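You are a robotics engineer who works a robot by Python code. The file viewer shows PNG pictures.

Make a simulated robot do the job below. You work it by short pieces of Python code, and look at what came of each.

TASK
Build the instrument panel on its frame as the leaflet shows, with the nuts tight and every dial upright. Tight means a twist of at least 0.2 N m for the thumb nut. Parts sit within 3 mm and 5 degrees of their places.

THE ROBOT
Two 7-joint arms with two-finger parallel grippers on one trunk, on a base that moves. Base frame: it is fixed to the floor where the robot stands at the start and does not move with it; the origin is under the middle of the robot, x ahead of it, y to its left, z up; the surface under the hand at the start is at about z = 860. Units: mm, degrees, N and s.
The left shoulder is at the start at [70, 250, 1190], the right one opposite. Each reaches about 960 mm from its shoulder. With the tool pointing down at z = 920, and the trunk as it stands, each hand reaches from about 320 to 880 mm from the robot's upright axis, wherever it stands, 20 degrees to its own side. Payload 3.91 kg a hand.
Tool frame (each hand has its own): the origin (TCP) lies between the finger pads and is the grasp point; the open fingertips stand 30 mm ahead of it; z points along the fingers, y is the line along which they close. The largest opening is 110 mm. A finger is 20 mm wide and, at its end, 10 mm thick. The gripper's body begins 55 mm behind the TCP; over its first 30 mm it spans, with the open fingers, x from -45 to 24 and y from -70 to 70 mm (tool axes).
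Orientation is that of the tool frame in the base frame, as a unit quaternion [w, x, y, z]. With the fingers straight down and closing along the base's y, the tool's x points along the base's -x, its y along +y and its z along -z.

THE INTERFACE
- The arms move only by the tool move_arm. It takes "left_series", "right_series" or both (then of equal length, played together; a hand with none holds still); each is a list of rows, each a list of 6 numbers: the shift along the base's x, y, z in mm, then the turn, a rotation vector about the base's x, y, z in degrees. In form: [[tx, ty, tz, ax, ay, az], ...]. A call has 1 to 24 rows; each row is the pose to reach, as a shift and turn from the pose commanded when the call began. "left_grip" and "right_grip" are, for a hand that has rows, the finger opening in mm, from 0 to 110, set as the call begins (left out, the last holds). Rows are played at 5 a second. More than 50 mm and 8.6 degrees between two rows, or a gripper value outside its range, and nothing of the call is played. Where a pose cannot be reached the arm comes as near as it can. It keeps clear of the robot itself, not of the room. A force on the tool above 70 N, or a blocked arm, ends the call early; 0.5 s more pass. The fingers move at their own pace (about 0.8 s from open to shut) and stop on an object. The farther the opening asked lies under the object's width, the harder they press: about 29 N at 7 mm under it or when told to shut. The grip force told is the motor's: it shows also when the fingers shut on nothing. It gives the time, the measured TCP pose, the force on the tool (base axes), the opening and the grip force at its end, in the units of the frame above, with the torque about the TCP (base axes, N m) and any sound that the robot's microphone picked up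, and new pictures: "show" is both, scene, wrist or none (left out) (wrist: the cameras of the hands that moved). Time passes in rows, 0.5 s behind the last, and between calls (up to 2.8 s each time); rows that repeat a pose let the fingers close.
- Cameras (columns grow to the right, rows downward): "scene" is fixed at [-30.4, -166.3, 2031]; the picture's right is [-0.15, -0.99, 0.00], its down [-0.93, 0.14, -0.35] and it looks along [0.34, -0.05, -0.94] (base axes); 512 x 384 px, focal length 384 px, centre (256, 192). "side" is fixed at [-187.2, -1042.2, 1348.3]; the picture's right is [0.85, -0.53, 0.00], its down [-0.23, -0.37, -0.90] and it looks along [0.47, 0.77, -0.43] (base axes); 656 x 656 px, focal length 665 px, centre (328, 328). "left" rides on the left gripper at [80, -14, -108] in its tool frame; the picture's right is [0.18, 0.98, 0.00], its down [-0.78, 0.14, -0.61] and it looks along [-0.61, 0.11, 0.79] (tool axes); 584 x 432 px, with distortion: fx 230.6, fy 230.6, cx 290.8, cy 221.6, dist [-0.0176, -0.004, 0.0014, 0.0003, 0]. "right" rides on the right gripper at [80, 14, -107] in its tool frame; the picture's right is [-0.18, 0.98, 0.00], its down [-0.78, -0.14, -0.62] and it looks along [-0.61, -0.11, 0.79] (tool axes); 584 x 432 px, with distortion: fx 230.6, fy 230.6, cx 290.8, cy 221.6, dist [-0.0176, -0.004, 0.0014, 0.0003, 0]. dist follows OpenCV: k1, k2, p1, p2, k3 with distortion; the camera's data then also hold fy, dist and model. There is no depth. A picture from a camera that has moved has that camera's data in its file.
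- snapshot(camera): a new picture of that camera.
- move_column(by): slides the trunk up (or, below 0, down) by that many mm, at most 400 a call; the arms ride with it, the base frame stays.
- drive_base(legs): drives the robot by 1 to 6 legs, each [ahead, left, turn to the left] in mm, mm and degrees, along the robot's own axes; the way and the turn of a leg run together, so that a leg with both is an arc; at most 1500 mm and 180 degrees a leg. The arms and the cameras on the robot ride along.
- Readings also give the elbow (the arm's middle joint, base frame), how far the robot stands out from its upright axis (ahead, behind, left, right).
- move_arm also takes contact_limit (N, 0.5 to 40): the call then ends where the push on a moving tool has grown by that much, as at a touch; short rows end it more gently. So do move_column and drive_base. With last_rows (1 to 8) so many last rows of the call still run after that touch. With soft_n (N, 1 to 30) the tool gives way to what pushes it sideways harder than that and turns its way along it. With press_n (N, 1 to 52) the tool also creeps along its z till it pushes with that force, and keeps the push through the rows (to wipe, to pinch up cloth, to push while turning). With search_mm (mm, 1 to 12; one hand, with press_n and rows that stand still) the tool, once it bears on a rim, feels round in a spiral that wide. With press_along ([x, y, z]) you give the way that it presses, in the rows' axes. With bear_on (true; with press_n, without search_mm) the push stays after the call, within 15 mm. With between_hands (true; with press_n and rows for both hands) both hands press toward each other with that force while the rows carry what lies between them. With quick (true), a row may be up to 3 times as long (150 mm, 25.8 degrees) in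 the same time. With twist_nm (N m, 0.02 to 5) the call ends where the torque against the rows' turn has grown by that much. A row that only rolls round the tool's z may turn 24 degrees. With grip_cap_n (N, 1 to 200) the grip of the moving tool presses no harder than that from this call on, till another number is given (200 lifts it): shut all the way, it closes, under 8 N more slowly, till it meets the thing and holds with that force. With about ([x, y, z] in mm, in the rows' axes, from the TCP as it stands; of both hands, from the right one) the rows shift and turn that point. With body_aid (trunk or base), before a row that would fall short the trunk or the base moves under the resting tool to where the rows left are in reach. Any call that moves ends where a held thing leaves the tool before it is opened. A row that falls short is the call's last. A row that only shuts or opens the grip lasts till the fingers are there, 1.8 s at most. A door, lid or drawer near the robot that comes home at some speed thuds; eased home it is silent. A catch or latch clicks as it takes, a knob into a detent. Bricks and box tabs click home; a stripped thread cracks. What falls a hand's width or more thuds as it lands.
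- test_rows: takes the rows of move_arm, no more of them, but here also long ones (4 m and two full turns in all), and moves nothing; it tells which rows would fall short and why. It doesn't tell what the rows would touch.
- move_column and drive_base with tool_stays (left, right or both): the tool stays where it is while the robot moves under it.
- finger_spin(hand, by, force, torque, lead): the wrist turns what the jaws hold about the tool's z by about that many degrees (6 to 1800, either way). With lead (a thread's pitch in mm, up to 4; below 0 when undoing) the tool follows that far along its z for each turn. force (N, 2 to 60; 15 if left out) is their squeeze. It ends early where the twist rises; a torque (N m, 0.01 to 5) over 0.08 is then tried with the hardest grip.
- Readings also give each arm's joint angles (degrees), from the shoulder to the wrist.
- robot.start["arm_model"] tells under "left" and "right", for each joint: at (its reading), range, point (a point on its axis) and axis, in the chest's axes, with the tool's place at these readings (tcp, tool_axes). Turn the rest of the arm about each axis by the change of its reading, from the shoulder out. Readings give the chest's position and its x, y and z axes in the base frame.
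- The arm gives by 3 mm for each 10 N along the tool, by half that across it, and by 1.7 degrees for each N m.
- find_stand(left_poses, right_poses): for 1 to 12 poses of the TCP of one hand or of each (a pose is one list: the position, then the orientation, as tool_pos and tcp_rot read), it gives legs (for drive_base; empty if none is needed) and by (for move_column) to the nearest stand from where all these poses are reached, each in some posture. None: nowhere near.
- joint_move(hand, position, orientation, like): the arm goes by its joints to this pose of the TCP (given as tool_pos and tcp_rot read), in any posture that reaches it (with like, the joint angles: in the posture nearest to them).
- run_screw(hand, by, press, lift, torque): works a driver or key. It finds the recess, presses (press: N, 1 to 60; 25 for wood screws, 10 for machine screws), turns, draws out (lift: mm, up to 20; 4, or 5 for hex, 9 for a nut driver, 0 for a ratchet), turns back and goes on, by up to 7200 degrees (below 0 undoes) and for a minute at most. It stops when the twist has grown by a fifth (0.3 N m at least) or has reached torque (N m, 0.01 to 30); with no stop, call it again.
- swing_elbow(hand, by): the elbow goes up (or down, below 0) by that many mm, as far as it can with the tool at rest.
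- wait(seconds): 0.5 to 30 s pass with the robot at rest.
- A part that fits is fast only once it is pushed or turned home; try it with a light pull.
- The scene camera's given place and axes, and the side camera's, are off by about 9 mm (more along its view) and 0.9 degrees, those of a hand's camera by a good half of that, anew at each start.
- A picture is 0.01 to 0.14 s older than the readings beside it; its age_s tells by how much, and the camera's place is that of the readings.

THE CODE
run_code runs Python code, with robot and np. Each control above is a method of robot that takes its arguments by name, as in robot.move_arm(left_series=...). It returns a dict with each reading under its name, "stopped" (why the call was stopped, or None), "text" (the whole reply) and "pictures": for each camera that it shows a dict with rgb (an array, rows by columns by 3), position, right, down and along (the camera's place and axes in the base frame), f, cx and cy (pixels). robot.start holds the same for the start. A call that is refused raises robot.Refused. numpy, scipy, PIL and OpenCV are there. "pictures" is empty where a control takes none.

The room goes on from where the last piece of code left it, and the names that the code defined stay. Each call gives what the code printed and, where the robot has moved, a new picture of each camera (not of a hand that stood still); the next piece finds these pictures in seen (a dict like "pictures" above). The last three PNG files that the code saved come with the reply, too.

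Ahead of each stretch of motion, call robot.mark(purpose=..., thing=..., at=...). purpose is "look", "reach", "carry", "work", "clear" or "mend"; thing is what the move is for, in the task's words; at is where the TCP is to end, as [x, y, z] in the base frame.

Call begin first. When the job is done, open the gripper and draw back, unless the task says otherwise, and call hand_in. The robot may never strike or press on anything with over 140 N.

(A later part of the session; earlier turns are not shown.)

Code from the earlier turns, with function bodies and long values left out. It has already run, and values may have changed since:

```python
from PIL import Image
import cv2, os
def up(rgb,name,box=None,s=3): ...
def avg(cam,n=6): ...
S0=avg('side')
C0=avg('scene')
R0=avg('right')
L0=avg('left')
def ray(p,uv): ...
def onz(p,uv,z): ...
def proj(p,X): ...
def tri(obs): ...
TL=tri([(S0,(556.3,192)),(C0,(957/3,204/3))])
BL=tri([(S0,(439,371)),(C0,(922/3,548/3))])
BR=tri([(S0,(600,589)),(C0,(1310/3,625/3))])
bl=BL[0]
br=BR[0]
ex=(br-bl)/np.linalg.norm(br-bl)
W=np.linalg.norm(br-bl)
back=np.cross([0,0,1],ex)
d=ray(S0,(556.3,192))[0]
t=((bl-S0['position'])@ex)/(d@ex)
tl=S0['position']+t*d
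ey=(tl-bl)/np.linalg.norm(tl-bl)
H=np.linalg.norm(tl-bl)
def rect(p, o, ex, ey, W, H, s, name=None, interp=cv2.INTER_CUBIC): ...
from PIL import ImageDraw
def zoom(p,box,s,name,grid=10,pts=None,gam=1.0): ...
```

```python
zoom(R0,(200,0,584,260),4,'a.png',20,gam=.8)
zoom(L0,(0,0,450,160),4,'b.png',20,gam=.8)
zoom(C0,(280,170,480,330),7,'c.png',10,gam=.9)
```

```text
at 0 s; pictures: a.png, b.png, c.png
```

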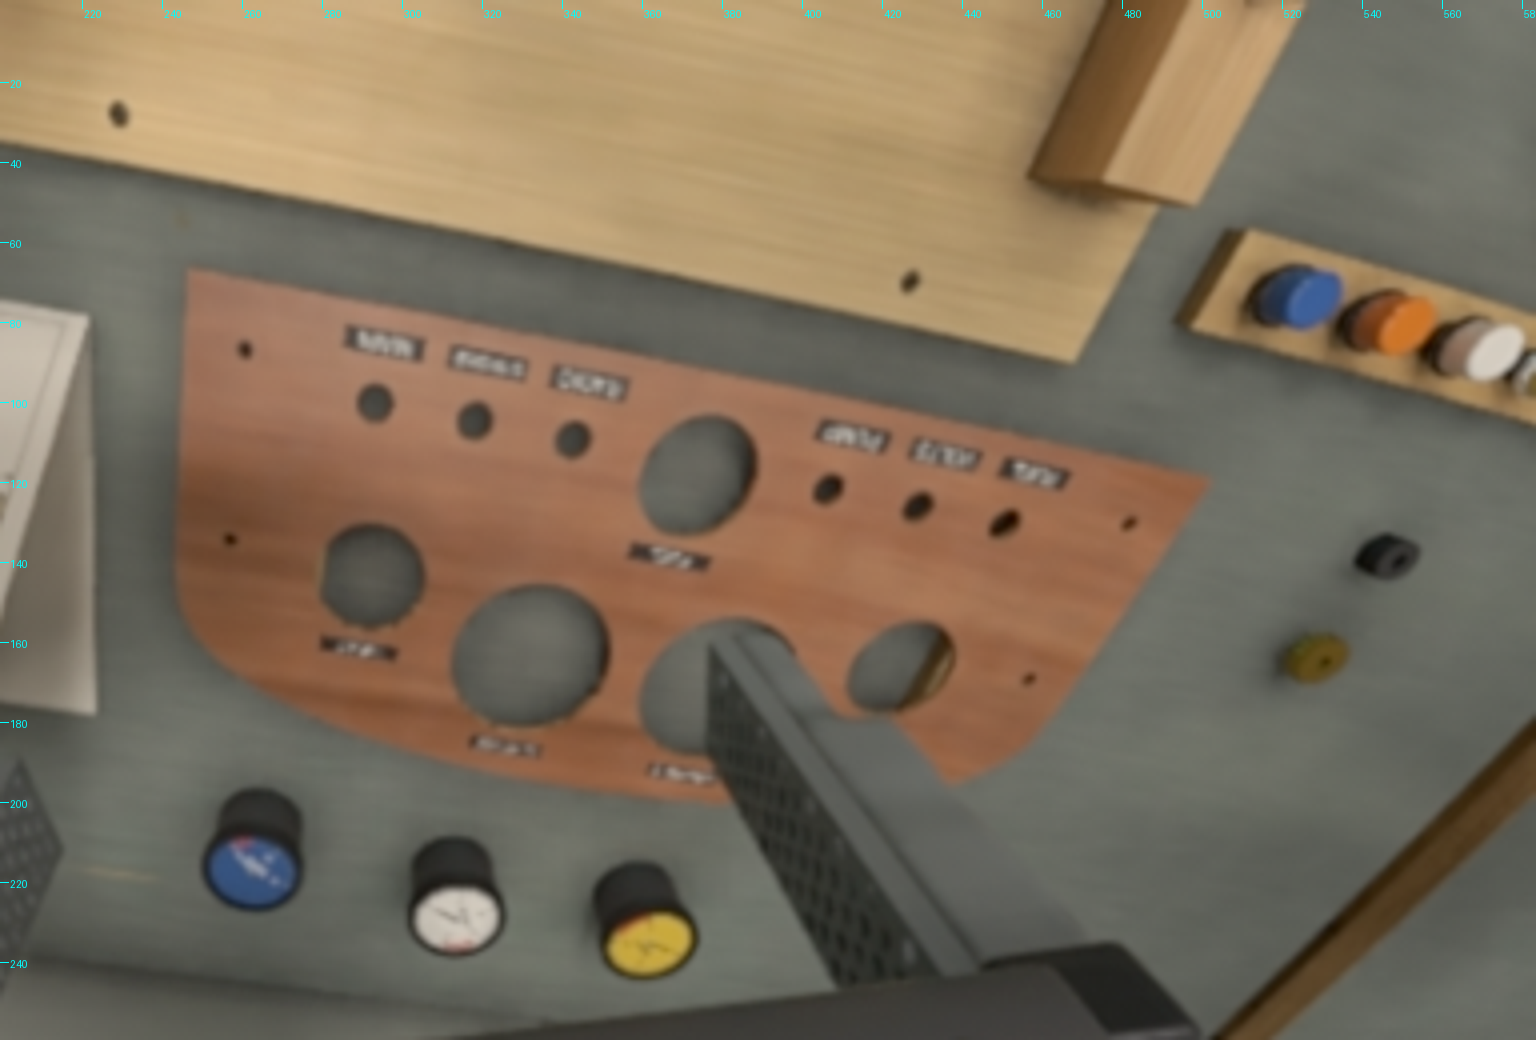

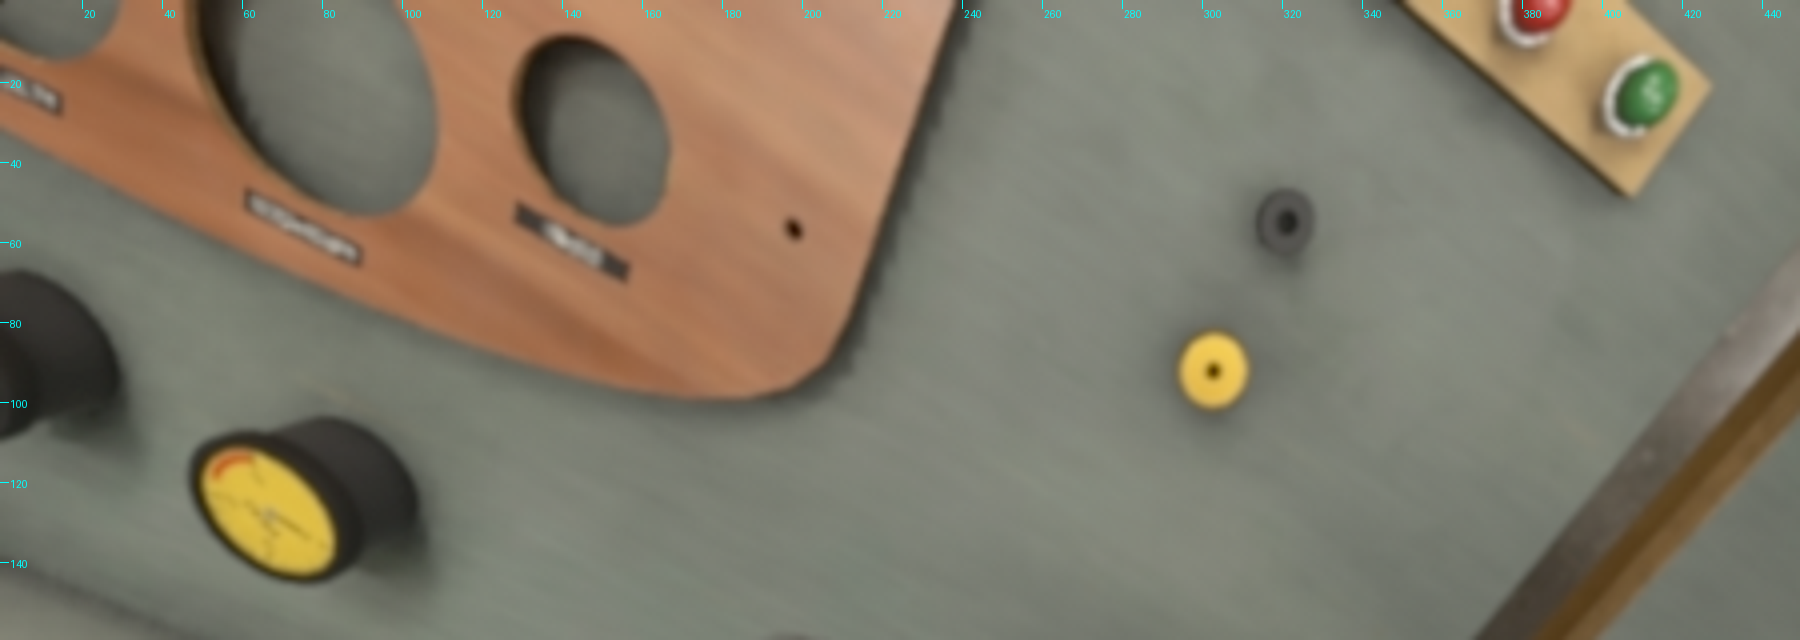

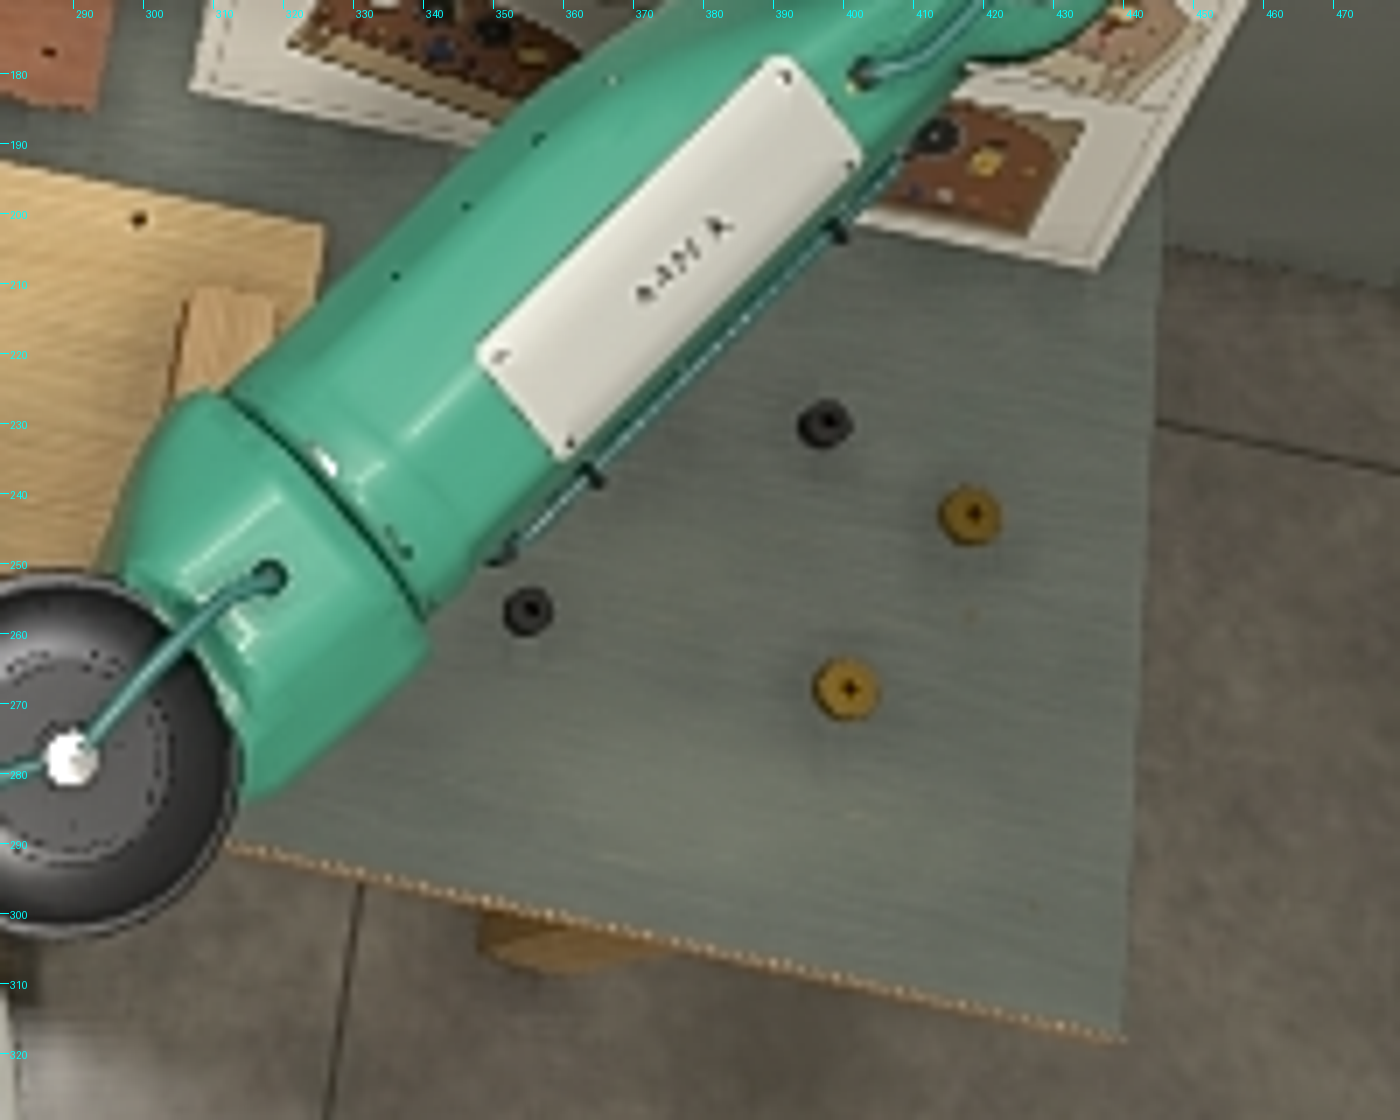

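```python
from scipy.optimize import least_squares
from scipy.spatial.transform import Rotation as Rot
np.set_printoptions(precision=1,suppress=True,linewidth=160)
def Z(o,s,d): return {k:np.array([o[0]+v[0]/s-.5,o[1]+v[1]/s-.5]) for k,v in d.items()}
def q2R(q): return Rot.from_quat([q[1],q[2],q[3],q[0]]).as_matrix()
VIEWS={}
def addview(name,cam,p,obs,tool=None):
    if name in VIEWS: VIEWS[name]['obs'].update(obs)
    else: VIEWS[name]=dict(cam=cam,p=p,obs=dict(obs),tool=tool)
addview('S0','side',S0,Z((210,200),5,dict(pNL=(747,283),pFL=(928,271),pNR=(1070,708),l1=(807,327),l2=(835,364),l3=(867,404),k1=(962,524),k2=(1002,574),k3=(1045,629),fNL=(135,485),fFL=(663,442),fNR=(228,911),fFR=(905,839),cFL=(653,366),spA=(59,171),spB=(649,192),nuB=(759,180),qNL=(677,272),qNR=(1018,753),bNL=(183,312),bFL=(393,297),tNL=(180,234),tFL=(391,219))))
addview('S0','side',S0,Z((240,320),5,dict(spC=(421,687),spD=(1056,956),nuC=(534,1096),nuD=(1041,1201),lfBL=(996,254))))
addview('C0','scene',C0,Z((50,70),6,dict(pNL=(698,501),pFL=(739,377),pNR=(1422,645),pFR=(1449,514),l1=(803,502),l2=(879,517),l3=(955,533),k1=(1167,574),k2=(1245,590),k3=(1323,606),fFL=(920,670),fFR=(1498,788),fNL=(821,1022),cFL=(779,618),spA=(108,877),spB=(442,468),nuB=(467,384),qNL=(644,534),qNR=(1463,695),dY=(1060,122),bNL=(729,936),bFL=(775,787),tNL=(715,917),tFL=(762,766),lfBL=(1543,676))))
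addview('C0','scene',C0,Z((280,170),7,dict(spC=(532,609),spD=(829,421),nuC=(850,688),nuD=(974,513))))
addview('R0','right',R0,Z((200,0),4,dict(pNR=(245,349),pFR=(230,539),pNL=(1129,523),pFL=(1028,679),k3=(375,403),k2=(475,421),k1=(573,440),l3=(828,489),l2=(918,506),l1=(1005,523),fFR=(119,114),fFL=(910,281),cFL=(1074,363),spB=(1398,560),nuB=(1325,662),qNR=(188,268),qNL=(1211,480),dY=(650,944),lfBL=(90,315))))
addview('L0','left',L0,Z((0,0),4,dict(pFL=(793,229),spB=(1288,222),nuB=(1213,371),dY=(269,515))))
CAMS=['scene','side','left','right']
CORR={c:np.zeros(6) for c in CAMS}
def cor(p,cam,c=None):
    c=CORR[cam] if c is None else c
    M=np.stack([p['right'],p['down'],p['along']],1); U,_,Vt=np.linalg.svd(M); M=U@Vt
    q=dict(p); q['position']=np.array(p['position'])+M@c[:3]
    M2=M@Rot.from_rotvec(np.radians(c[3:])).as_matrix()
    q['right'],q['down'],q['along']=M2.T
    return q
PTS={}
def bundle(extra=None,verbose=True,sig=.4):
    names={}
    for v in VIEWS.values():
        for k in v['obs']: names[k]=names.get(k,0)+1
    names=[k for k,n in names.items() if n>1]
    for k in names:
        if k not in PTS: PTS[k]=tri([(cor(v['p'],v['cam']),v['obs'][k]) for v in VIEWS.values() if k in v['obs']])[0]
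    x0=np.concatenate([CORR[c] for c in CAMS]+[PTS[k] for k in names])
    def f(x,rep=False):
        cc={c:x[6*i:6*i+6] for i,c in enumerate(CAMS)}; pt={k:x[24+3*i:27+3*i] for i,k in enumerate(names)}
        r=[]
        for vn,v in VIEWS.items():
            ks=[k for k in v['obs'] if k in pt]
            if not ks: continue
            e=proj(cor(v['p'],v['cam'],cc[v['cam']]),[pt[k] for k in ks])-np.array([v['obs'][k] for k in ks])
            if rep: print(vn,'rms %.2f'%np.sqrt((e**2).mean()),{k:np.round(a,1).tolist() for k,a in zip(ks,e) if np.abs(a).max()>.9})
            r.append(e.ravel()/v.get('sig',sig))
        for c in CAMS:
            s=1 if c in('scene','side') else .55
            r.append(cc[c]/(s*np.array([5,5,9,.55,.55,.55])))
        if extra: r.append(np.array(extra(pt,cc),float).ravel())
        return np.concatenate(r)
    s=least_squares(f,x0,loss='soft_l1',f_scale=2)
    for i,c in enumerate(CAMS): CORR[c]=s.x[6*i:6*i+6]
    for i,k in enumerate(names): PTS[k]=s.x[24+3*i:27+3*i]
    if verbose:
        f(s.x,True)
        for c in CAMS: print(c,np.round(CORR[c],2).tolist())
    return names
def same(pt,ks,s=.3):
    ks=[k for k in ks if k in pt]
    z=np.array([pt[k][2] for k in ks]); return list((z-z.mean())/s) if len(ks) else []
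def ex1(pt,cc):
    return same(pt,['pNL','pFL','pNR','pFR','l1','l2','l3','k1','k2','k3','qNL','qNR'])+same(pt,['fNL','fFL','fFR','fNR','cFL'])+same(pt,['spA','spB','spC','spD'])+same(pt,['nuA','nuB','nuC','nuD'])
n=bundle(ex1)
for k in n: print(k,PTS[k])
```

```text
S0 rms 0.14 {}
C0 rms 0.13 {}
R0 rms 0.14 {}
L0 rms 0.08 {}
scene [1.32, -1.09, -10.07, -0.33, -0.13, -0.66]
side [-2.09, -0.31, -2.92, 0.28, -0.14, 0.17]
left [-1.63, -2.1, 2.06, 0.12, -0.04, -0.06]
right [2.43, 1.33, 0.74, -0.24, -0.32, -0.07]
pNL [560.9  51.7 886.3]
pFL [635.3  24.2 886.3]
pNR [ 422.2 -332.   886.3]
l1 [551.6  -5.6 886.3]
l2 [536.8 -46.6 886.3]
l3 [522.1 -88.  886.3]
k1 [ 481.7 -200.   886.4]
k2 [ 466.8 -241.3  886.4]
k3 [ 452.  -282.5  886.3]
fNL [259.9   7.9 877.2]
fFL [446.8 -60.3 877.2]
fFR [ 338.6 -359.7  877.2]
cFL [489.2  13.9 877.1]
spA [387.4 371.3 880.3]
spB [603.3 194.6 880.3]
nuB [653.9 178.7 882. ]
qNL [546.   82.7 886.3]
qNR [ 390.3 -347.2  886.3]
bNL [298.1  42.1 927. ]
bFL [372.8  14.2 927.2]
tNL [299.2  42.6 957.3]
tFL [373.4  14.9 957.8]
spC [ 139.1 -497.5  880.3]
spD [ 203.  -646.8  880.3]
nuC [  87.4 -624.8  882. ]
nuD [ 153.6 -698.8  882. ]
lfBL [ 399.9 -395.7  870.9]
pFR [ 496.5 -358.9  886.3]
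dY [ 758.3 -173.2  916. ]
at 0 s; pictures: none, as the robot has not moved
```

```python
d=PTS['pNL']-PTS['pNR']; print('panel yaw',np.degrees(np.arctan2(-d[0],d[1])),np.linalg.norm(d))
d=PTS['fFL']-PTS['fFR']; print('frame yaw',np.degrees(np.arctan2(-d[0],d[1])),np.linalg.norm(d))
TH=-19.9
RT=Rot.from_euler('z',TH,degrees=True).as_matrix()
toT=lambda X: np.array(X,float)@RT
toB=lambda X: np.array(X,float)@RT.T
for k in n: print(k,toT(PTS[k]))
Sc=cor(S0,'side');Cc=cor(C0,'scene');Rc=cor(R0,'right');Lc=cor(L0,'left')
def ortho(p,u0,u1,v0,v1,z,s,name=None,grid=50,gam=1,marks=None):
    im=rect(p,toB([u1,v1,z]),toB([0,-1,0]),toB([-1,0,0]),v1-v0,u1-u0,s)
    if gam!=1: im=(255*(im/255.)**gam).astype(np.uint8)
    im=Image.fromarray(im); d=ImageDraw.Draw(im)
    if grid:
        for u in range(int(np.ceil(u0/grid))*grid,int(u1),grid):
            y=(u1-u)*s; d.line([(0,y),(10,y)],fill=(0,255,255)); d.text((12,y-5),str(u),fill=(0,255,255))
        for v in range(int(np.ceil(v0/grid))*grid,int(v1),grid):
            x=(v1-v)*s; d.line([(x,0),(x,10)],fill=(0,255,255)); d.text((x+2,10),str(v),fill=(0,255,255))
    for m in (marks or []):
        x=(v1-m[1])*s;y=(u1-m[0])*s; r=(m[2] if len(m)>2 else .3)*s
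        d.ellipse([x-r,y-r,x+r,y+r],outline=(255,0,255))
    if name: im.save(name)
    return im
ortho(Cc,100,950,-750,650,886.3,1.2,'a.png')
ortho(Rc,400,850,-300,450,886.3,2.2,'b.png')
print('tNR',toT(onz(Sc,Z((210,200),5,dict(a=(332,822)))['a'],927)),toT(onz(Sc,Z((210,200),5,dict(a=(625,793)))['a'],927)))
print('nuA',toT(onz(Cc,VIEWS['C0']['obs']['nuA'],882)))
```

```text
panel yaw -19.872996790531687 408.0201281644686
frame yaw -19.86988399015294 318.35546879831855
pNL [509.8 239.6 886.3]
pFL [589.2 239.  886.3]
pNR [ 510.  -168.5  886.3]
l1 [520.6 182.5 886.3]
l2 [520.6 138.8 886.3]
l3 [520.9  95.  886.3]
k1 [521.1 -24.1 886.4]
k2 [521.  -68.  886.4]
k3 [ 521.2 -111.8  886.3]
fNL [241.7  95.9 877.2]
fFL [440.7  95.4 877.2]
fFR [ 440.8 -223.   877.2]
cFL [455.2 179.5 877.1]
spA [237.9 481.  880.3]
spB [501.  388.3 880.3]
nuB [554.  390.6 882. ]
qNL [485.3 263.7 886.3]
qNR [ 485.1 -193.6  886.3]
bNL [266. 141. 927.]
bFL [345.7 140.3 927.2]
tNL [266.8 141.9 957.3]
tFL [346.1 141.2 957.8]
spC [ 300.2 -420.5  880.3]
spD [ 411.  -539.1  880.3]
nuC [ 294.9 -557.8  882. ]
nuD [ 382.3 -604.7  882. ]
lfBL [ 510.8 -236.   870.9]
pFR [ 589.  -168.5  886.3]
dY [772.   95.2 916. ]
tNR [[ 266.5 -268.4  927. ]] [[ 346.2 -268.9  927. ]]
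Traceback (most recent call last):
  File "code7", line 27, in <module>
    print('nuA',toT(onz(Cc,VIEWS['C0']['obs']['nuA'],882)))
                           ~~~~~~~~~~~~~~~~~~^^^^^^^
KeyError: 'nuA'
at 0 s; pictures: a.png, b.png
```

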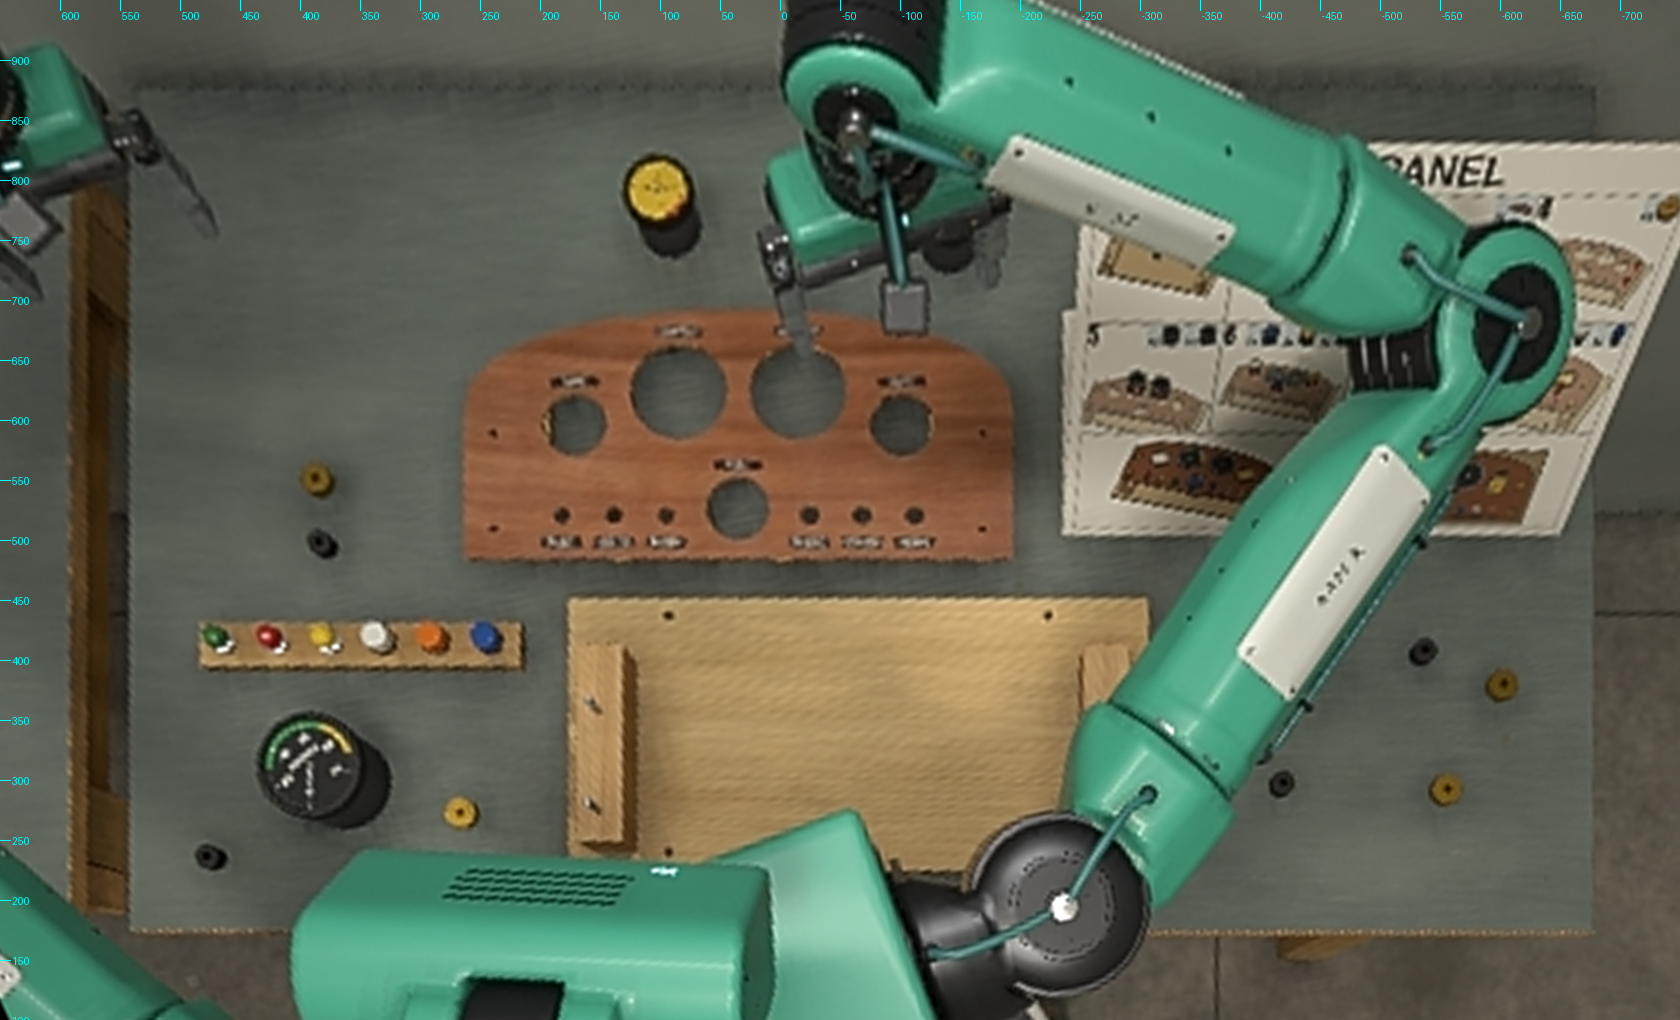

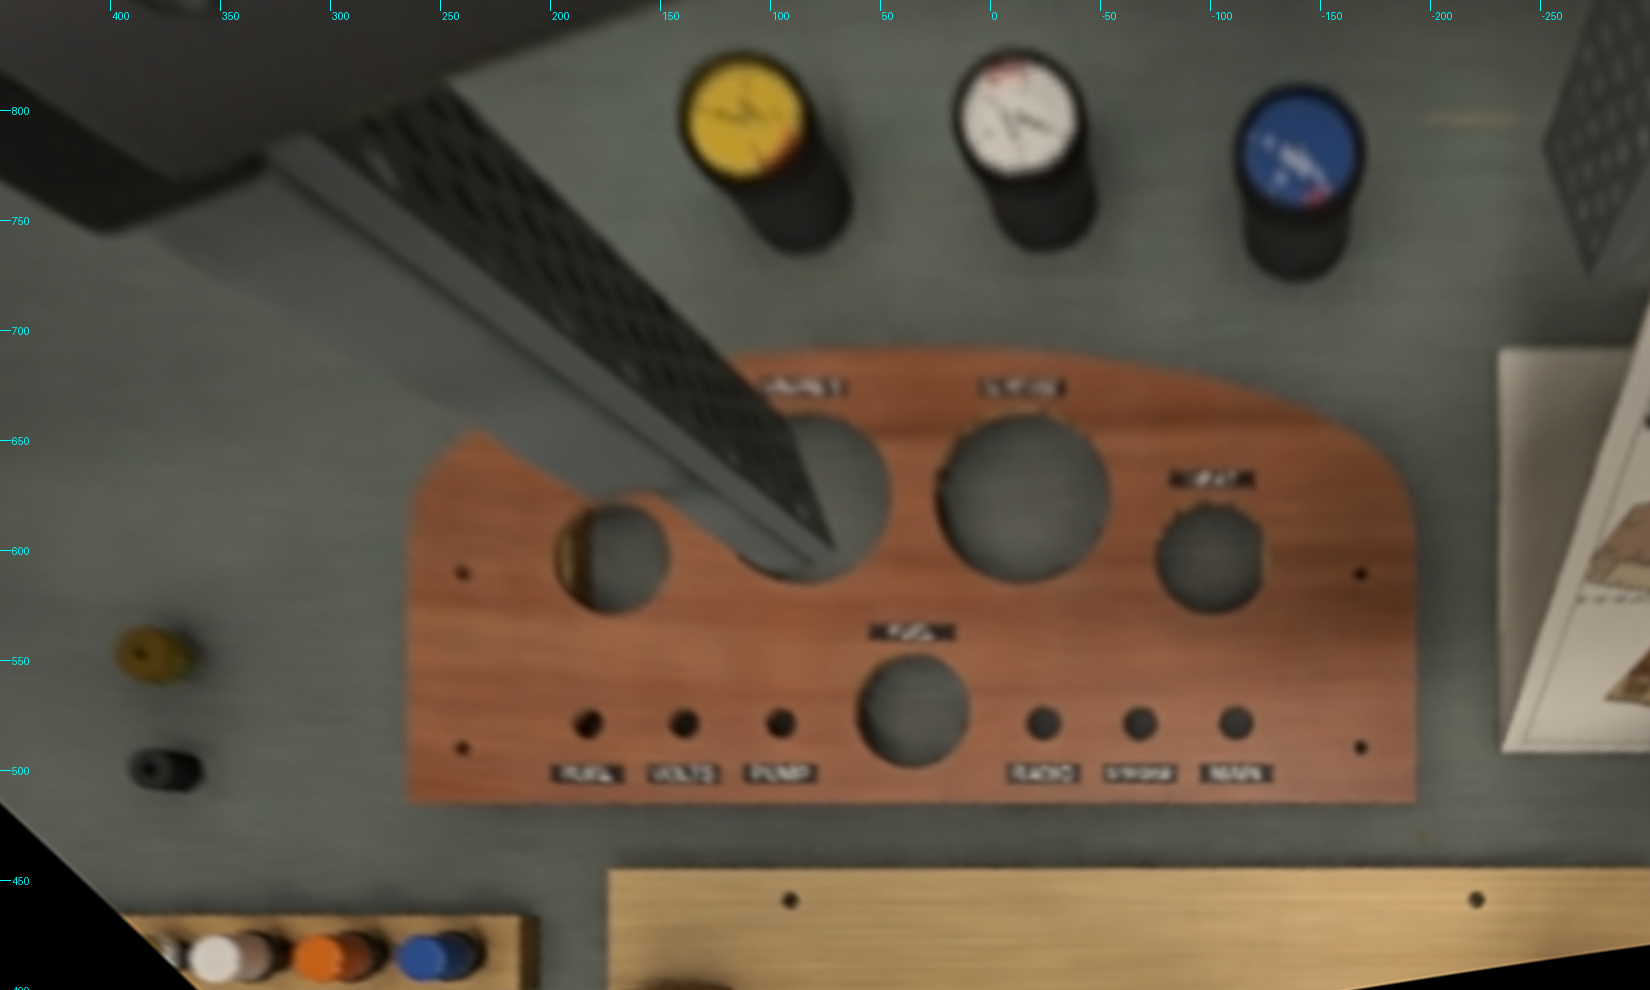

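```python
AM=robot.start['arm_model']
def rotax(a,t):
    a=np.asarray(a,float); a=a/np.linalg.norm(a); K=np.array([[0,-a[2],a[1]],[a[2],0,-a[0]],[-a[1],a[0],0]])
    return np.eye(3)+np.sin(t)*K+(1-np.cos(t))*K@K
def fk(h,q,full=False):
    m=AM[h]; R=np.eye(3); t=np.zeros(3); pts=[]
    for i in range(7):
        p=np.array(m['point'][i]); pts.append(R@p+t)
        Ri=rotax(m['axis'][i],np.radians(q[i]-m['at'][i])); t=R@(p-Ri@p)+t; R=R@Ri
    P=R@np.array(m['tcp'])+t; RR=R@np.array(m['tool_axes']).T
    return (P,RR,pts) if full else (P,RR)
R0d=np.diag([-1.,1,-1])
def Rz(a): return Rot.from_euler('z',a,degrees=True).as_matrix()
def ik(h,P,R,q0=None,w=1):
    m=AM[h]; rg=np.array(m['range']); q0=np.array(m['at'] if q0 is None else q0,float); q0=np.clip(q0,rg[:,0]+.1,rg[:,1]-.1)
    def f(q):
        p,r=fk(h,q); mg=np.minimum(q-rg[:,0],rg[:,1]-q)
        return np.concatenate([p-P,Rot.from_matrix(r@R.T).as_rotvec()*300,.05*np.maximum(0,25-mg),.002*(q-q0)])
    s=least_squares(f,q0,bounds=(rg[:,0],rg[:,1]),max_nfev=60)
    q=s.x; return q,np.linalg.norm(s.fun[:6]),np.minimum(q-rg[:,0],rg[:,1]-q).min()
print(np.linalg.norm(np.array(AM['left']['point'][3])-AM['left']['point'][1]),np.linalg.norm(np.array(AM['left']['point'][3])-AM['left']['point'][5]))
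T={'left':dict(spA=(238,481,890),spB=(501,388,890),sNL=(266,141,950),sNLhi=(266,141,1040),pan=(624,36,895),pan2=(380,-64,960),dY=(772,95,915),dW=(772,-20,915),dB=(757,-140,915),hB=(283,-64,960),hY=(353,-200,960),k3=(277,-211,960),l1=(277,83,960),g=(415,460,900)),
   'right':dict(spC=(300,-420,890),nuD=(382,-605,890),sNR=(266,-268,950),sNRhi=(266,-268,1040),dB=(757,-140,915),pan=(624,36,895),pan2=(380,-64,960))}
for (u0,v0,hd,cz) in [(-60,-20,0,1190),(-60,-20,0,1270),(-130,-40,0,1230)]:
    print('stand',u0,v0,hd,cz)
    for h in T:
        for k,p in T[h].items():
            out=[]
            for yaw in (-45,0,45):
                P=Rz(-hd)@(np.array(p,float)-[u0,v0,cz]); q,e,mg=ik(h,P,Rz(yaw-hd)@R0d)
                out.append('%4.0f/%3.0f'%(e,mg))
                if yaw==0: qq=q
            print('  ',h,k.ljust(6),out,np.round(qq))
```

```text
400.47125989264197 370.5678480386554
stand -60 -20 0 1190
   left spA    ['   7/  0', '   0/ 13', '   0/ 13'] [  44.  106.  -73.  131. -100.   62. -151.]
   left spB    ['  51/  0', '   0/ 28', '   0/ 38'] [  83.   64.  -98.   99.  -95.   77. -144.]
   left sNL    ['   0/  0', '   0/  0', '   0/  0'] [  82.   47.  -93.  144. -100.   89.  -83.]
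   left sNLhi  ['   0/  0', '   0/  0', '   0/  0'] [ 97.  47. -89. 144. -82.  90. -83.]
   left pan    ['   0/  1', '   0/ 34', '   0/ 33'] [  83.   16.  -95.   69.  -94.   81. -126.]
   left pan2   ['   0/ 29', '   0/ 29', '   0/ 32'] [ 88.  14. -95. 109. -93.  86. -84.]
   left dY     ['  91/  0', '  10/  4', '  11/  4'] [  84.   -7.  -92.    6.  -89.   83. -167.]
   left dW     ['  86/  0', '  34/  4', '  34/  4'] [  83.  -15.  -90.    6.  -92.   80. -159.]
   left dB     ['  89/  0', '  61/  0', '  61/  0'] [  83.  -23.  -91.    6.  -93.   78. -150.]
   left hB     ['   0/ 22', '   0/ 22', '   0/ 22'] [ 84.  11. -92. 122. -96.  90. -69.]
   left hY     ['   0/ 17', '   0/ 17', '   0/ 17'] [ 84.  -6. -91.  94. -96.  90. -80.]
   left k3     ['   0/ 13', '   0/ 13', '   0/ 13'] [ 84. -10. -92. 101. -96.  90. -69.]
   left l1     ['   0/  6', '   0/  6', '   0/  6'] [ 83.  36. -92. 138. -98.  90. -77.]
   left g      ['  68/  0', '   0/ 22', '   0/ 35'] [  97.   79. -114.  109.  -94.   74. -150.]
   right spC    ['   0/ 12', '   0/ 12', '  13/  0'] [  73.   87.  -94.  132. -105.   75. -133.]
   right nuD    ['   0/ 41', '   0/  6', ' 123/  0'] [  84.   89. -101.  102.  -94.   74. -166.]
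   right sNR    ['  10/  0', '  10/  0', '  10/  0'] [  96.   65. -109.  144.  -98.   80. -100.]
   right sNRhi  ['  12/  0', '  12/  0', '  12/  0'] [ 128.   62. -122.  144.  -77.   78. -104.]
   right dB     ['   0/ 15', '   0/ 11', '  83/  0'] [  83.   -2.  -91.   17.  -91.   84. -161.]
   right pan    ['   0/ 24', '   0/ 24', '   0/  3'] [  80.    1.  -90.   56.  -98.   84. -124.]
   right pan2   ['   0/ 25', '   0/ 25', '   0/ 25'] [ 84.  27. -90. 118. -96.  90. -89.]
stand -60 -20 0 1270
   left spA    ['   0/ 14', '   0/ 19', '   0/ 19'] [  62.   99. -100.  125. -111.   57. -148.]
   left spB    ['  42/  0', '   0/ 27', '   0/ 46'] [  77.   61. -101.   94.  -99.   68. -145.]
   left sNL    ['   0/  4', '   0/  4', '   0/  4'] [  71.   47.  -98.  140. -115.   86.  -86.]
   left sNLhi  ['   0/  0', '   0/  0', '   0/  0'] [ 83.  47. -93. 144. -98.  89. -83.]
   left pan    ['   2/  0', '   0/ 37', '   0/ 37'] [  77.   14.  -97.   64.  -97.   76. -128.]
   left pan2   ['   0/ 35', '   0/ 33', '   0/ 33'] [  81.   13. -100.  107. -101.   82.  -85.]
   left dY     ['  95/  0', '  21/  4', '  21/  4'] [  78.   -7.  -91.    6.  -92.   76. -167.]
   left dW     ['  92/  0', '  45/  4', '  45/  4'] [  77.  -15.  -90.    6.  -95.   74. -159.]
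   left dB     ['  96/  0', '  71/  0', '  71/  0'] [  78.  -23. -101.    6.  -85.   71. -150.]
   left hB     ['   0/ 24', '   0/ 24', '   0/ 24'] [  77.   11.  -99.  120. -107.   86.  -70.]
   left hY     ['   0/ 17', '   0/ 17', '   0/ 17'] [  73.   -6.  -92.   91. -107.   90.  -82.]
   left k3     ['   0/ 14', '   0/ 14', '   0/ 14'] [  72.   -9.  -95.   99. -107.   91.  -71.]
   left l1     ['   0/  9', '   0/  9', '   0/  9'] [  72.   36.  -96.  135. -112.   89.  -80.]
   left g      ['  54/  0', '   0/ 23', '   0/ 39'] [  93.   75. -122.  105.  -97.   62. -149.]
   right spC    ['   0/ 17', '   0/ 17', '   0/  0'] [  65.   82.  -98.  127. -114.   66. -130.]
   right nuD    ['   0/ 47', '   0/  6', ' 102/  0'] [  92.   84. -122.   97.  -94.   61. -166.]
   right sNR    ['   0/  2', '   0/  2', '   0/  2'] [  64.   65.  -91.  142. -116.   84. -102.]
   right sNRhi  ['  11/  0', '  11/  0', '  11/  0'] [ 100.   64. -110.  144.  -96.   80. -101.]
   right dB     ['   8/  4', '   8/  4', '  86/  0'] [  76.   -7.  -74.    6. -109.   78. -167.]
   right pan    ['   0/ 22', '   0/ 22', '   0/  0'] [  73.   -1.  -90.   50. -103.   79. -127.]
   right pan2   ['   0/ 27', '   0/ 25', '   0/ 27'] [  71.   27.  -89.  116. -108.   90.  -91.]
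stand -130 -40 0 1230
   left spA    ['   6/  0', '   0/ 18', '   0/ 26'] [  47.   94.  -74.  118. -101.   65. -154.]
   left spB    ['  76/  0', '   0/ 19', '   0/ 41'] [  84.   55. -104.   81.  -90.   71. -153.]
   left sNL    ['   0/ 12', '   0/ 12', '   0/ 12'] [  80.   50.  -96.  132. -104.   84.  -97.]
   left sNLhi  ['   0/ 10', '   0/ 10', '   0/ 10'] [ 90.  50. -91. 134. -90.  90. -96.]
   left pan    ['  42/  0', '   0/ 30', '   0/ 31'] [  80.    8.  -95.   46.  -93.   78. -142.]
   left pan2   ['   0/ 32', '   0/ 31', '   0/ 31'] [ 84.  16. -96.  99. -96.  84. -96.]
   left dY     [' 139/  0', '  71/  3', '  71/  4'] [  81.   -5.  -91.    6.  -91.   74. -169.]
   left dW     [' 136/  0', '  90/  4', '  90/  4'] [  81.  -12.  -90.    6.  -93.   73. -161.]
   left dB     [' 139/  0', ' 112/  3', ' 112/  3'] [  81.  -20.  -92.    6.  -93.   71. -154.]
   left hB     ['   0/ 29', '   0/ 29', '   0/ 28'] [ 83.  16. -96. 115. -99.  85. -81.]
   left hY     ['   0/ 20', '   0/ 20', '   0/ 20'] [  79.   -3.  -90.   86. -101.   90.  -91.]
   left k3     ['   0/ 18', '   0/ 18', '   0/ 18'] [  79.   -5.  -92.   95. -101.   90.  -80.]
   left l1     ['   0/ 16', '   0/ 16', '   0/ 16'] [  81.   40.  -94.  128. -102.   86.  -91.]
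   left g      ['  82/  0', '   0/ 16', '   0/ 43'] [  92.   70. -113.   93.  -91.   68. -156.]
   right spC    ['   0/ 23', '   0/ 23', '   1/  0'] [  62.   75.  -84.  121. -107.   76. -133.]
   right nuD    ['   0/ 42', '   0/  7', ' 107/  0'] [  88.   77. -111.   91.  -91.   68. -165.]
   right sNR    ['   0/ 11', '   0/ 11', '   0/ 11'] [  71.   58.  -86.  133. -105.   88. -105.]
   right sNRhi  ['   0/  9', '   0/  9', '   0/  9'] [  89.   59.  -90.  135.  -90.   90. -104.]
   right dB     ['  62/  4', '  62/  4', ' 127/  0'] [  80.   -8.  -68.    6. -114.   76. -167.]
   right pan    ['   4/  1', '   4/  1', '  42/  0'] [  78.  -22.  -89.    6.  -96.   79. -151.]
   right pan2   ['   0/ 25', '   0/ 25', '   0/ 26'] [  78.   23.  -88.  104. -101.   90.  -99.]
at 0 s; pictures: none, as the robot has not moved
```

```python
goal=toB([-135,-50,0]); print(goal)
leg=Rz(-TH/2)@goal/0.995
robot.mark(purpose='reach',thing='spacers (stand square to the frame)',at=[float(x) for x in toB([545,117,1175])])
r=robot.drive_base(legs=[[float(leg[0]),float(leg[1]),TH]])
print(r['text'])
ST=r
```

```text
[-144.    -1.1    0. ]
clock: 1.6
left_tool_pos: [555.6, -79.2, 1171.5]
left_tcp_rot: [-0.002, 0.174, 0.985, 0.002]
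left_force: [0.7, 0.0, 0.2]
left_ft_torque: [-0.02, 0.01, 0.01]
left_width: 110.2
left_gripper_force: 0.0
left_joint angles: [103.8, 28.1, -86.0, 74.6, -80.9, 103.4, -132.0]
left_elbow: [396.3, 253.0, 1277.7]
right_tool_pos: [187.6, -426.2, 1212.6]
right_tcp_rot: [-0.003, 0.174, 0.985, 0.0]
right_force: [-0.3, 0.3, -0.7]
right_ft_torque: [-0.01, 0.06, 0.0]
right_width: 109.8
right_gripper_force: 0.0
right_joint angles: [101.2, 57.8, -67.4, 116.8, -68.6, 115.2, -114.9]
right_elbow: [-68.7, -647.3, 1240.7]
trunk travel left (down, up): [-625.0, 315.0]
robot x, y, heading: [-143.4, -3.8, -20.1]
stands out: [740.0, 290.0, 498.0, 658.0]
chest position: [-136.2, -2.5, 1190.4]
chest axes: [[0.9389, -0.3443, -0.0063], [0.3443, 0.9389, -0.0005], [0.0061, -0.0017, 1.0]]
at 2 s; pictures: scene, right, left, side
```

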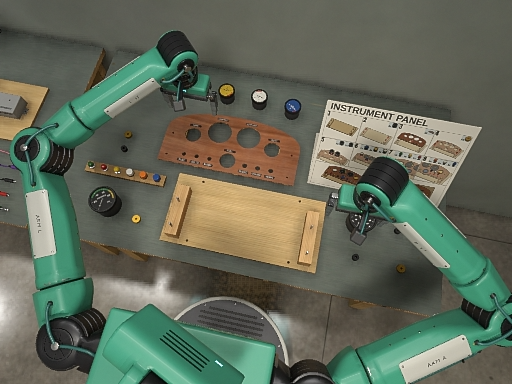

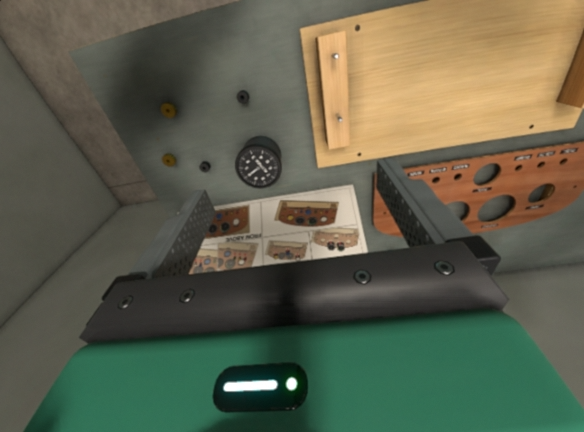

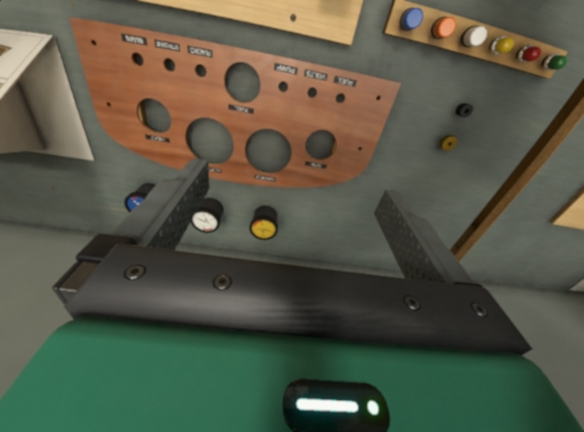

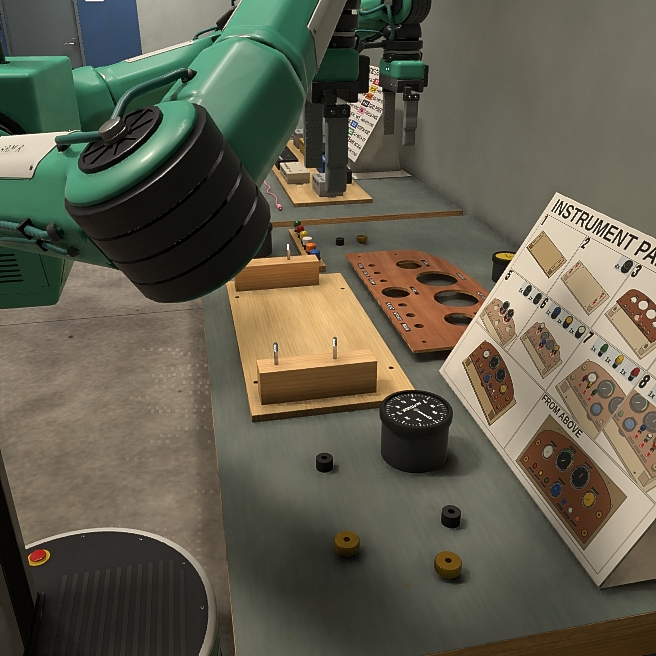

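```python
R1=avg('right');L1=avg('left');C1=avg('scene',3)
print(R1['position'],L1['position'])
for i in range(3):
    r=robot.snapshot(camera='right'); print(r['pictures']['right']['position'],r['pictures']['right']['along'].tolist(), [k for k in r.keys()])
zoom(R1,(150,10,584,240),4,'a.png',20,proj(cor(R1,'right'),list(PTS.values())),gam=.8)
zoom(L1,(60,0,584,250),3,'b.png',20,proj(cor(L1,'left'),list(PTS.values())),gam=.8)
_=rect(C1,tl,ex,-ey,W,H,3,'c.png')
```

```text
[ 118.9 -384.9 1321.5] [ 476.8  -65.9 1279. ]
[ 118.9 -384.9 1321.5] [0.5263, -0.3107, -0.7915] ['stopped', 'text', 'taken', 'pictures']
[ 118.9 -384.9 1321.5] [0.5263, -0.3107, -0.7915] ['stopped', 'text', 'taken', 'pictures']
[ 118.9 -384.9 1321.5] [0.5263, -0.3107, -0.7915] ['stopped', 'text', 'taken', 'pictures']
at 2 s; pictures: a.png, b.png, c.png
```

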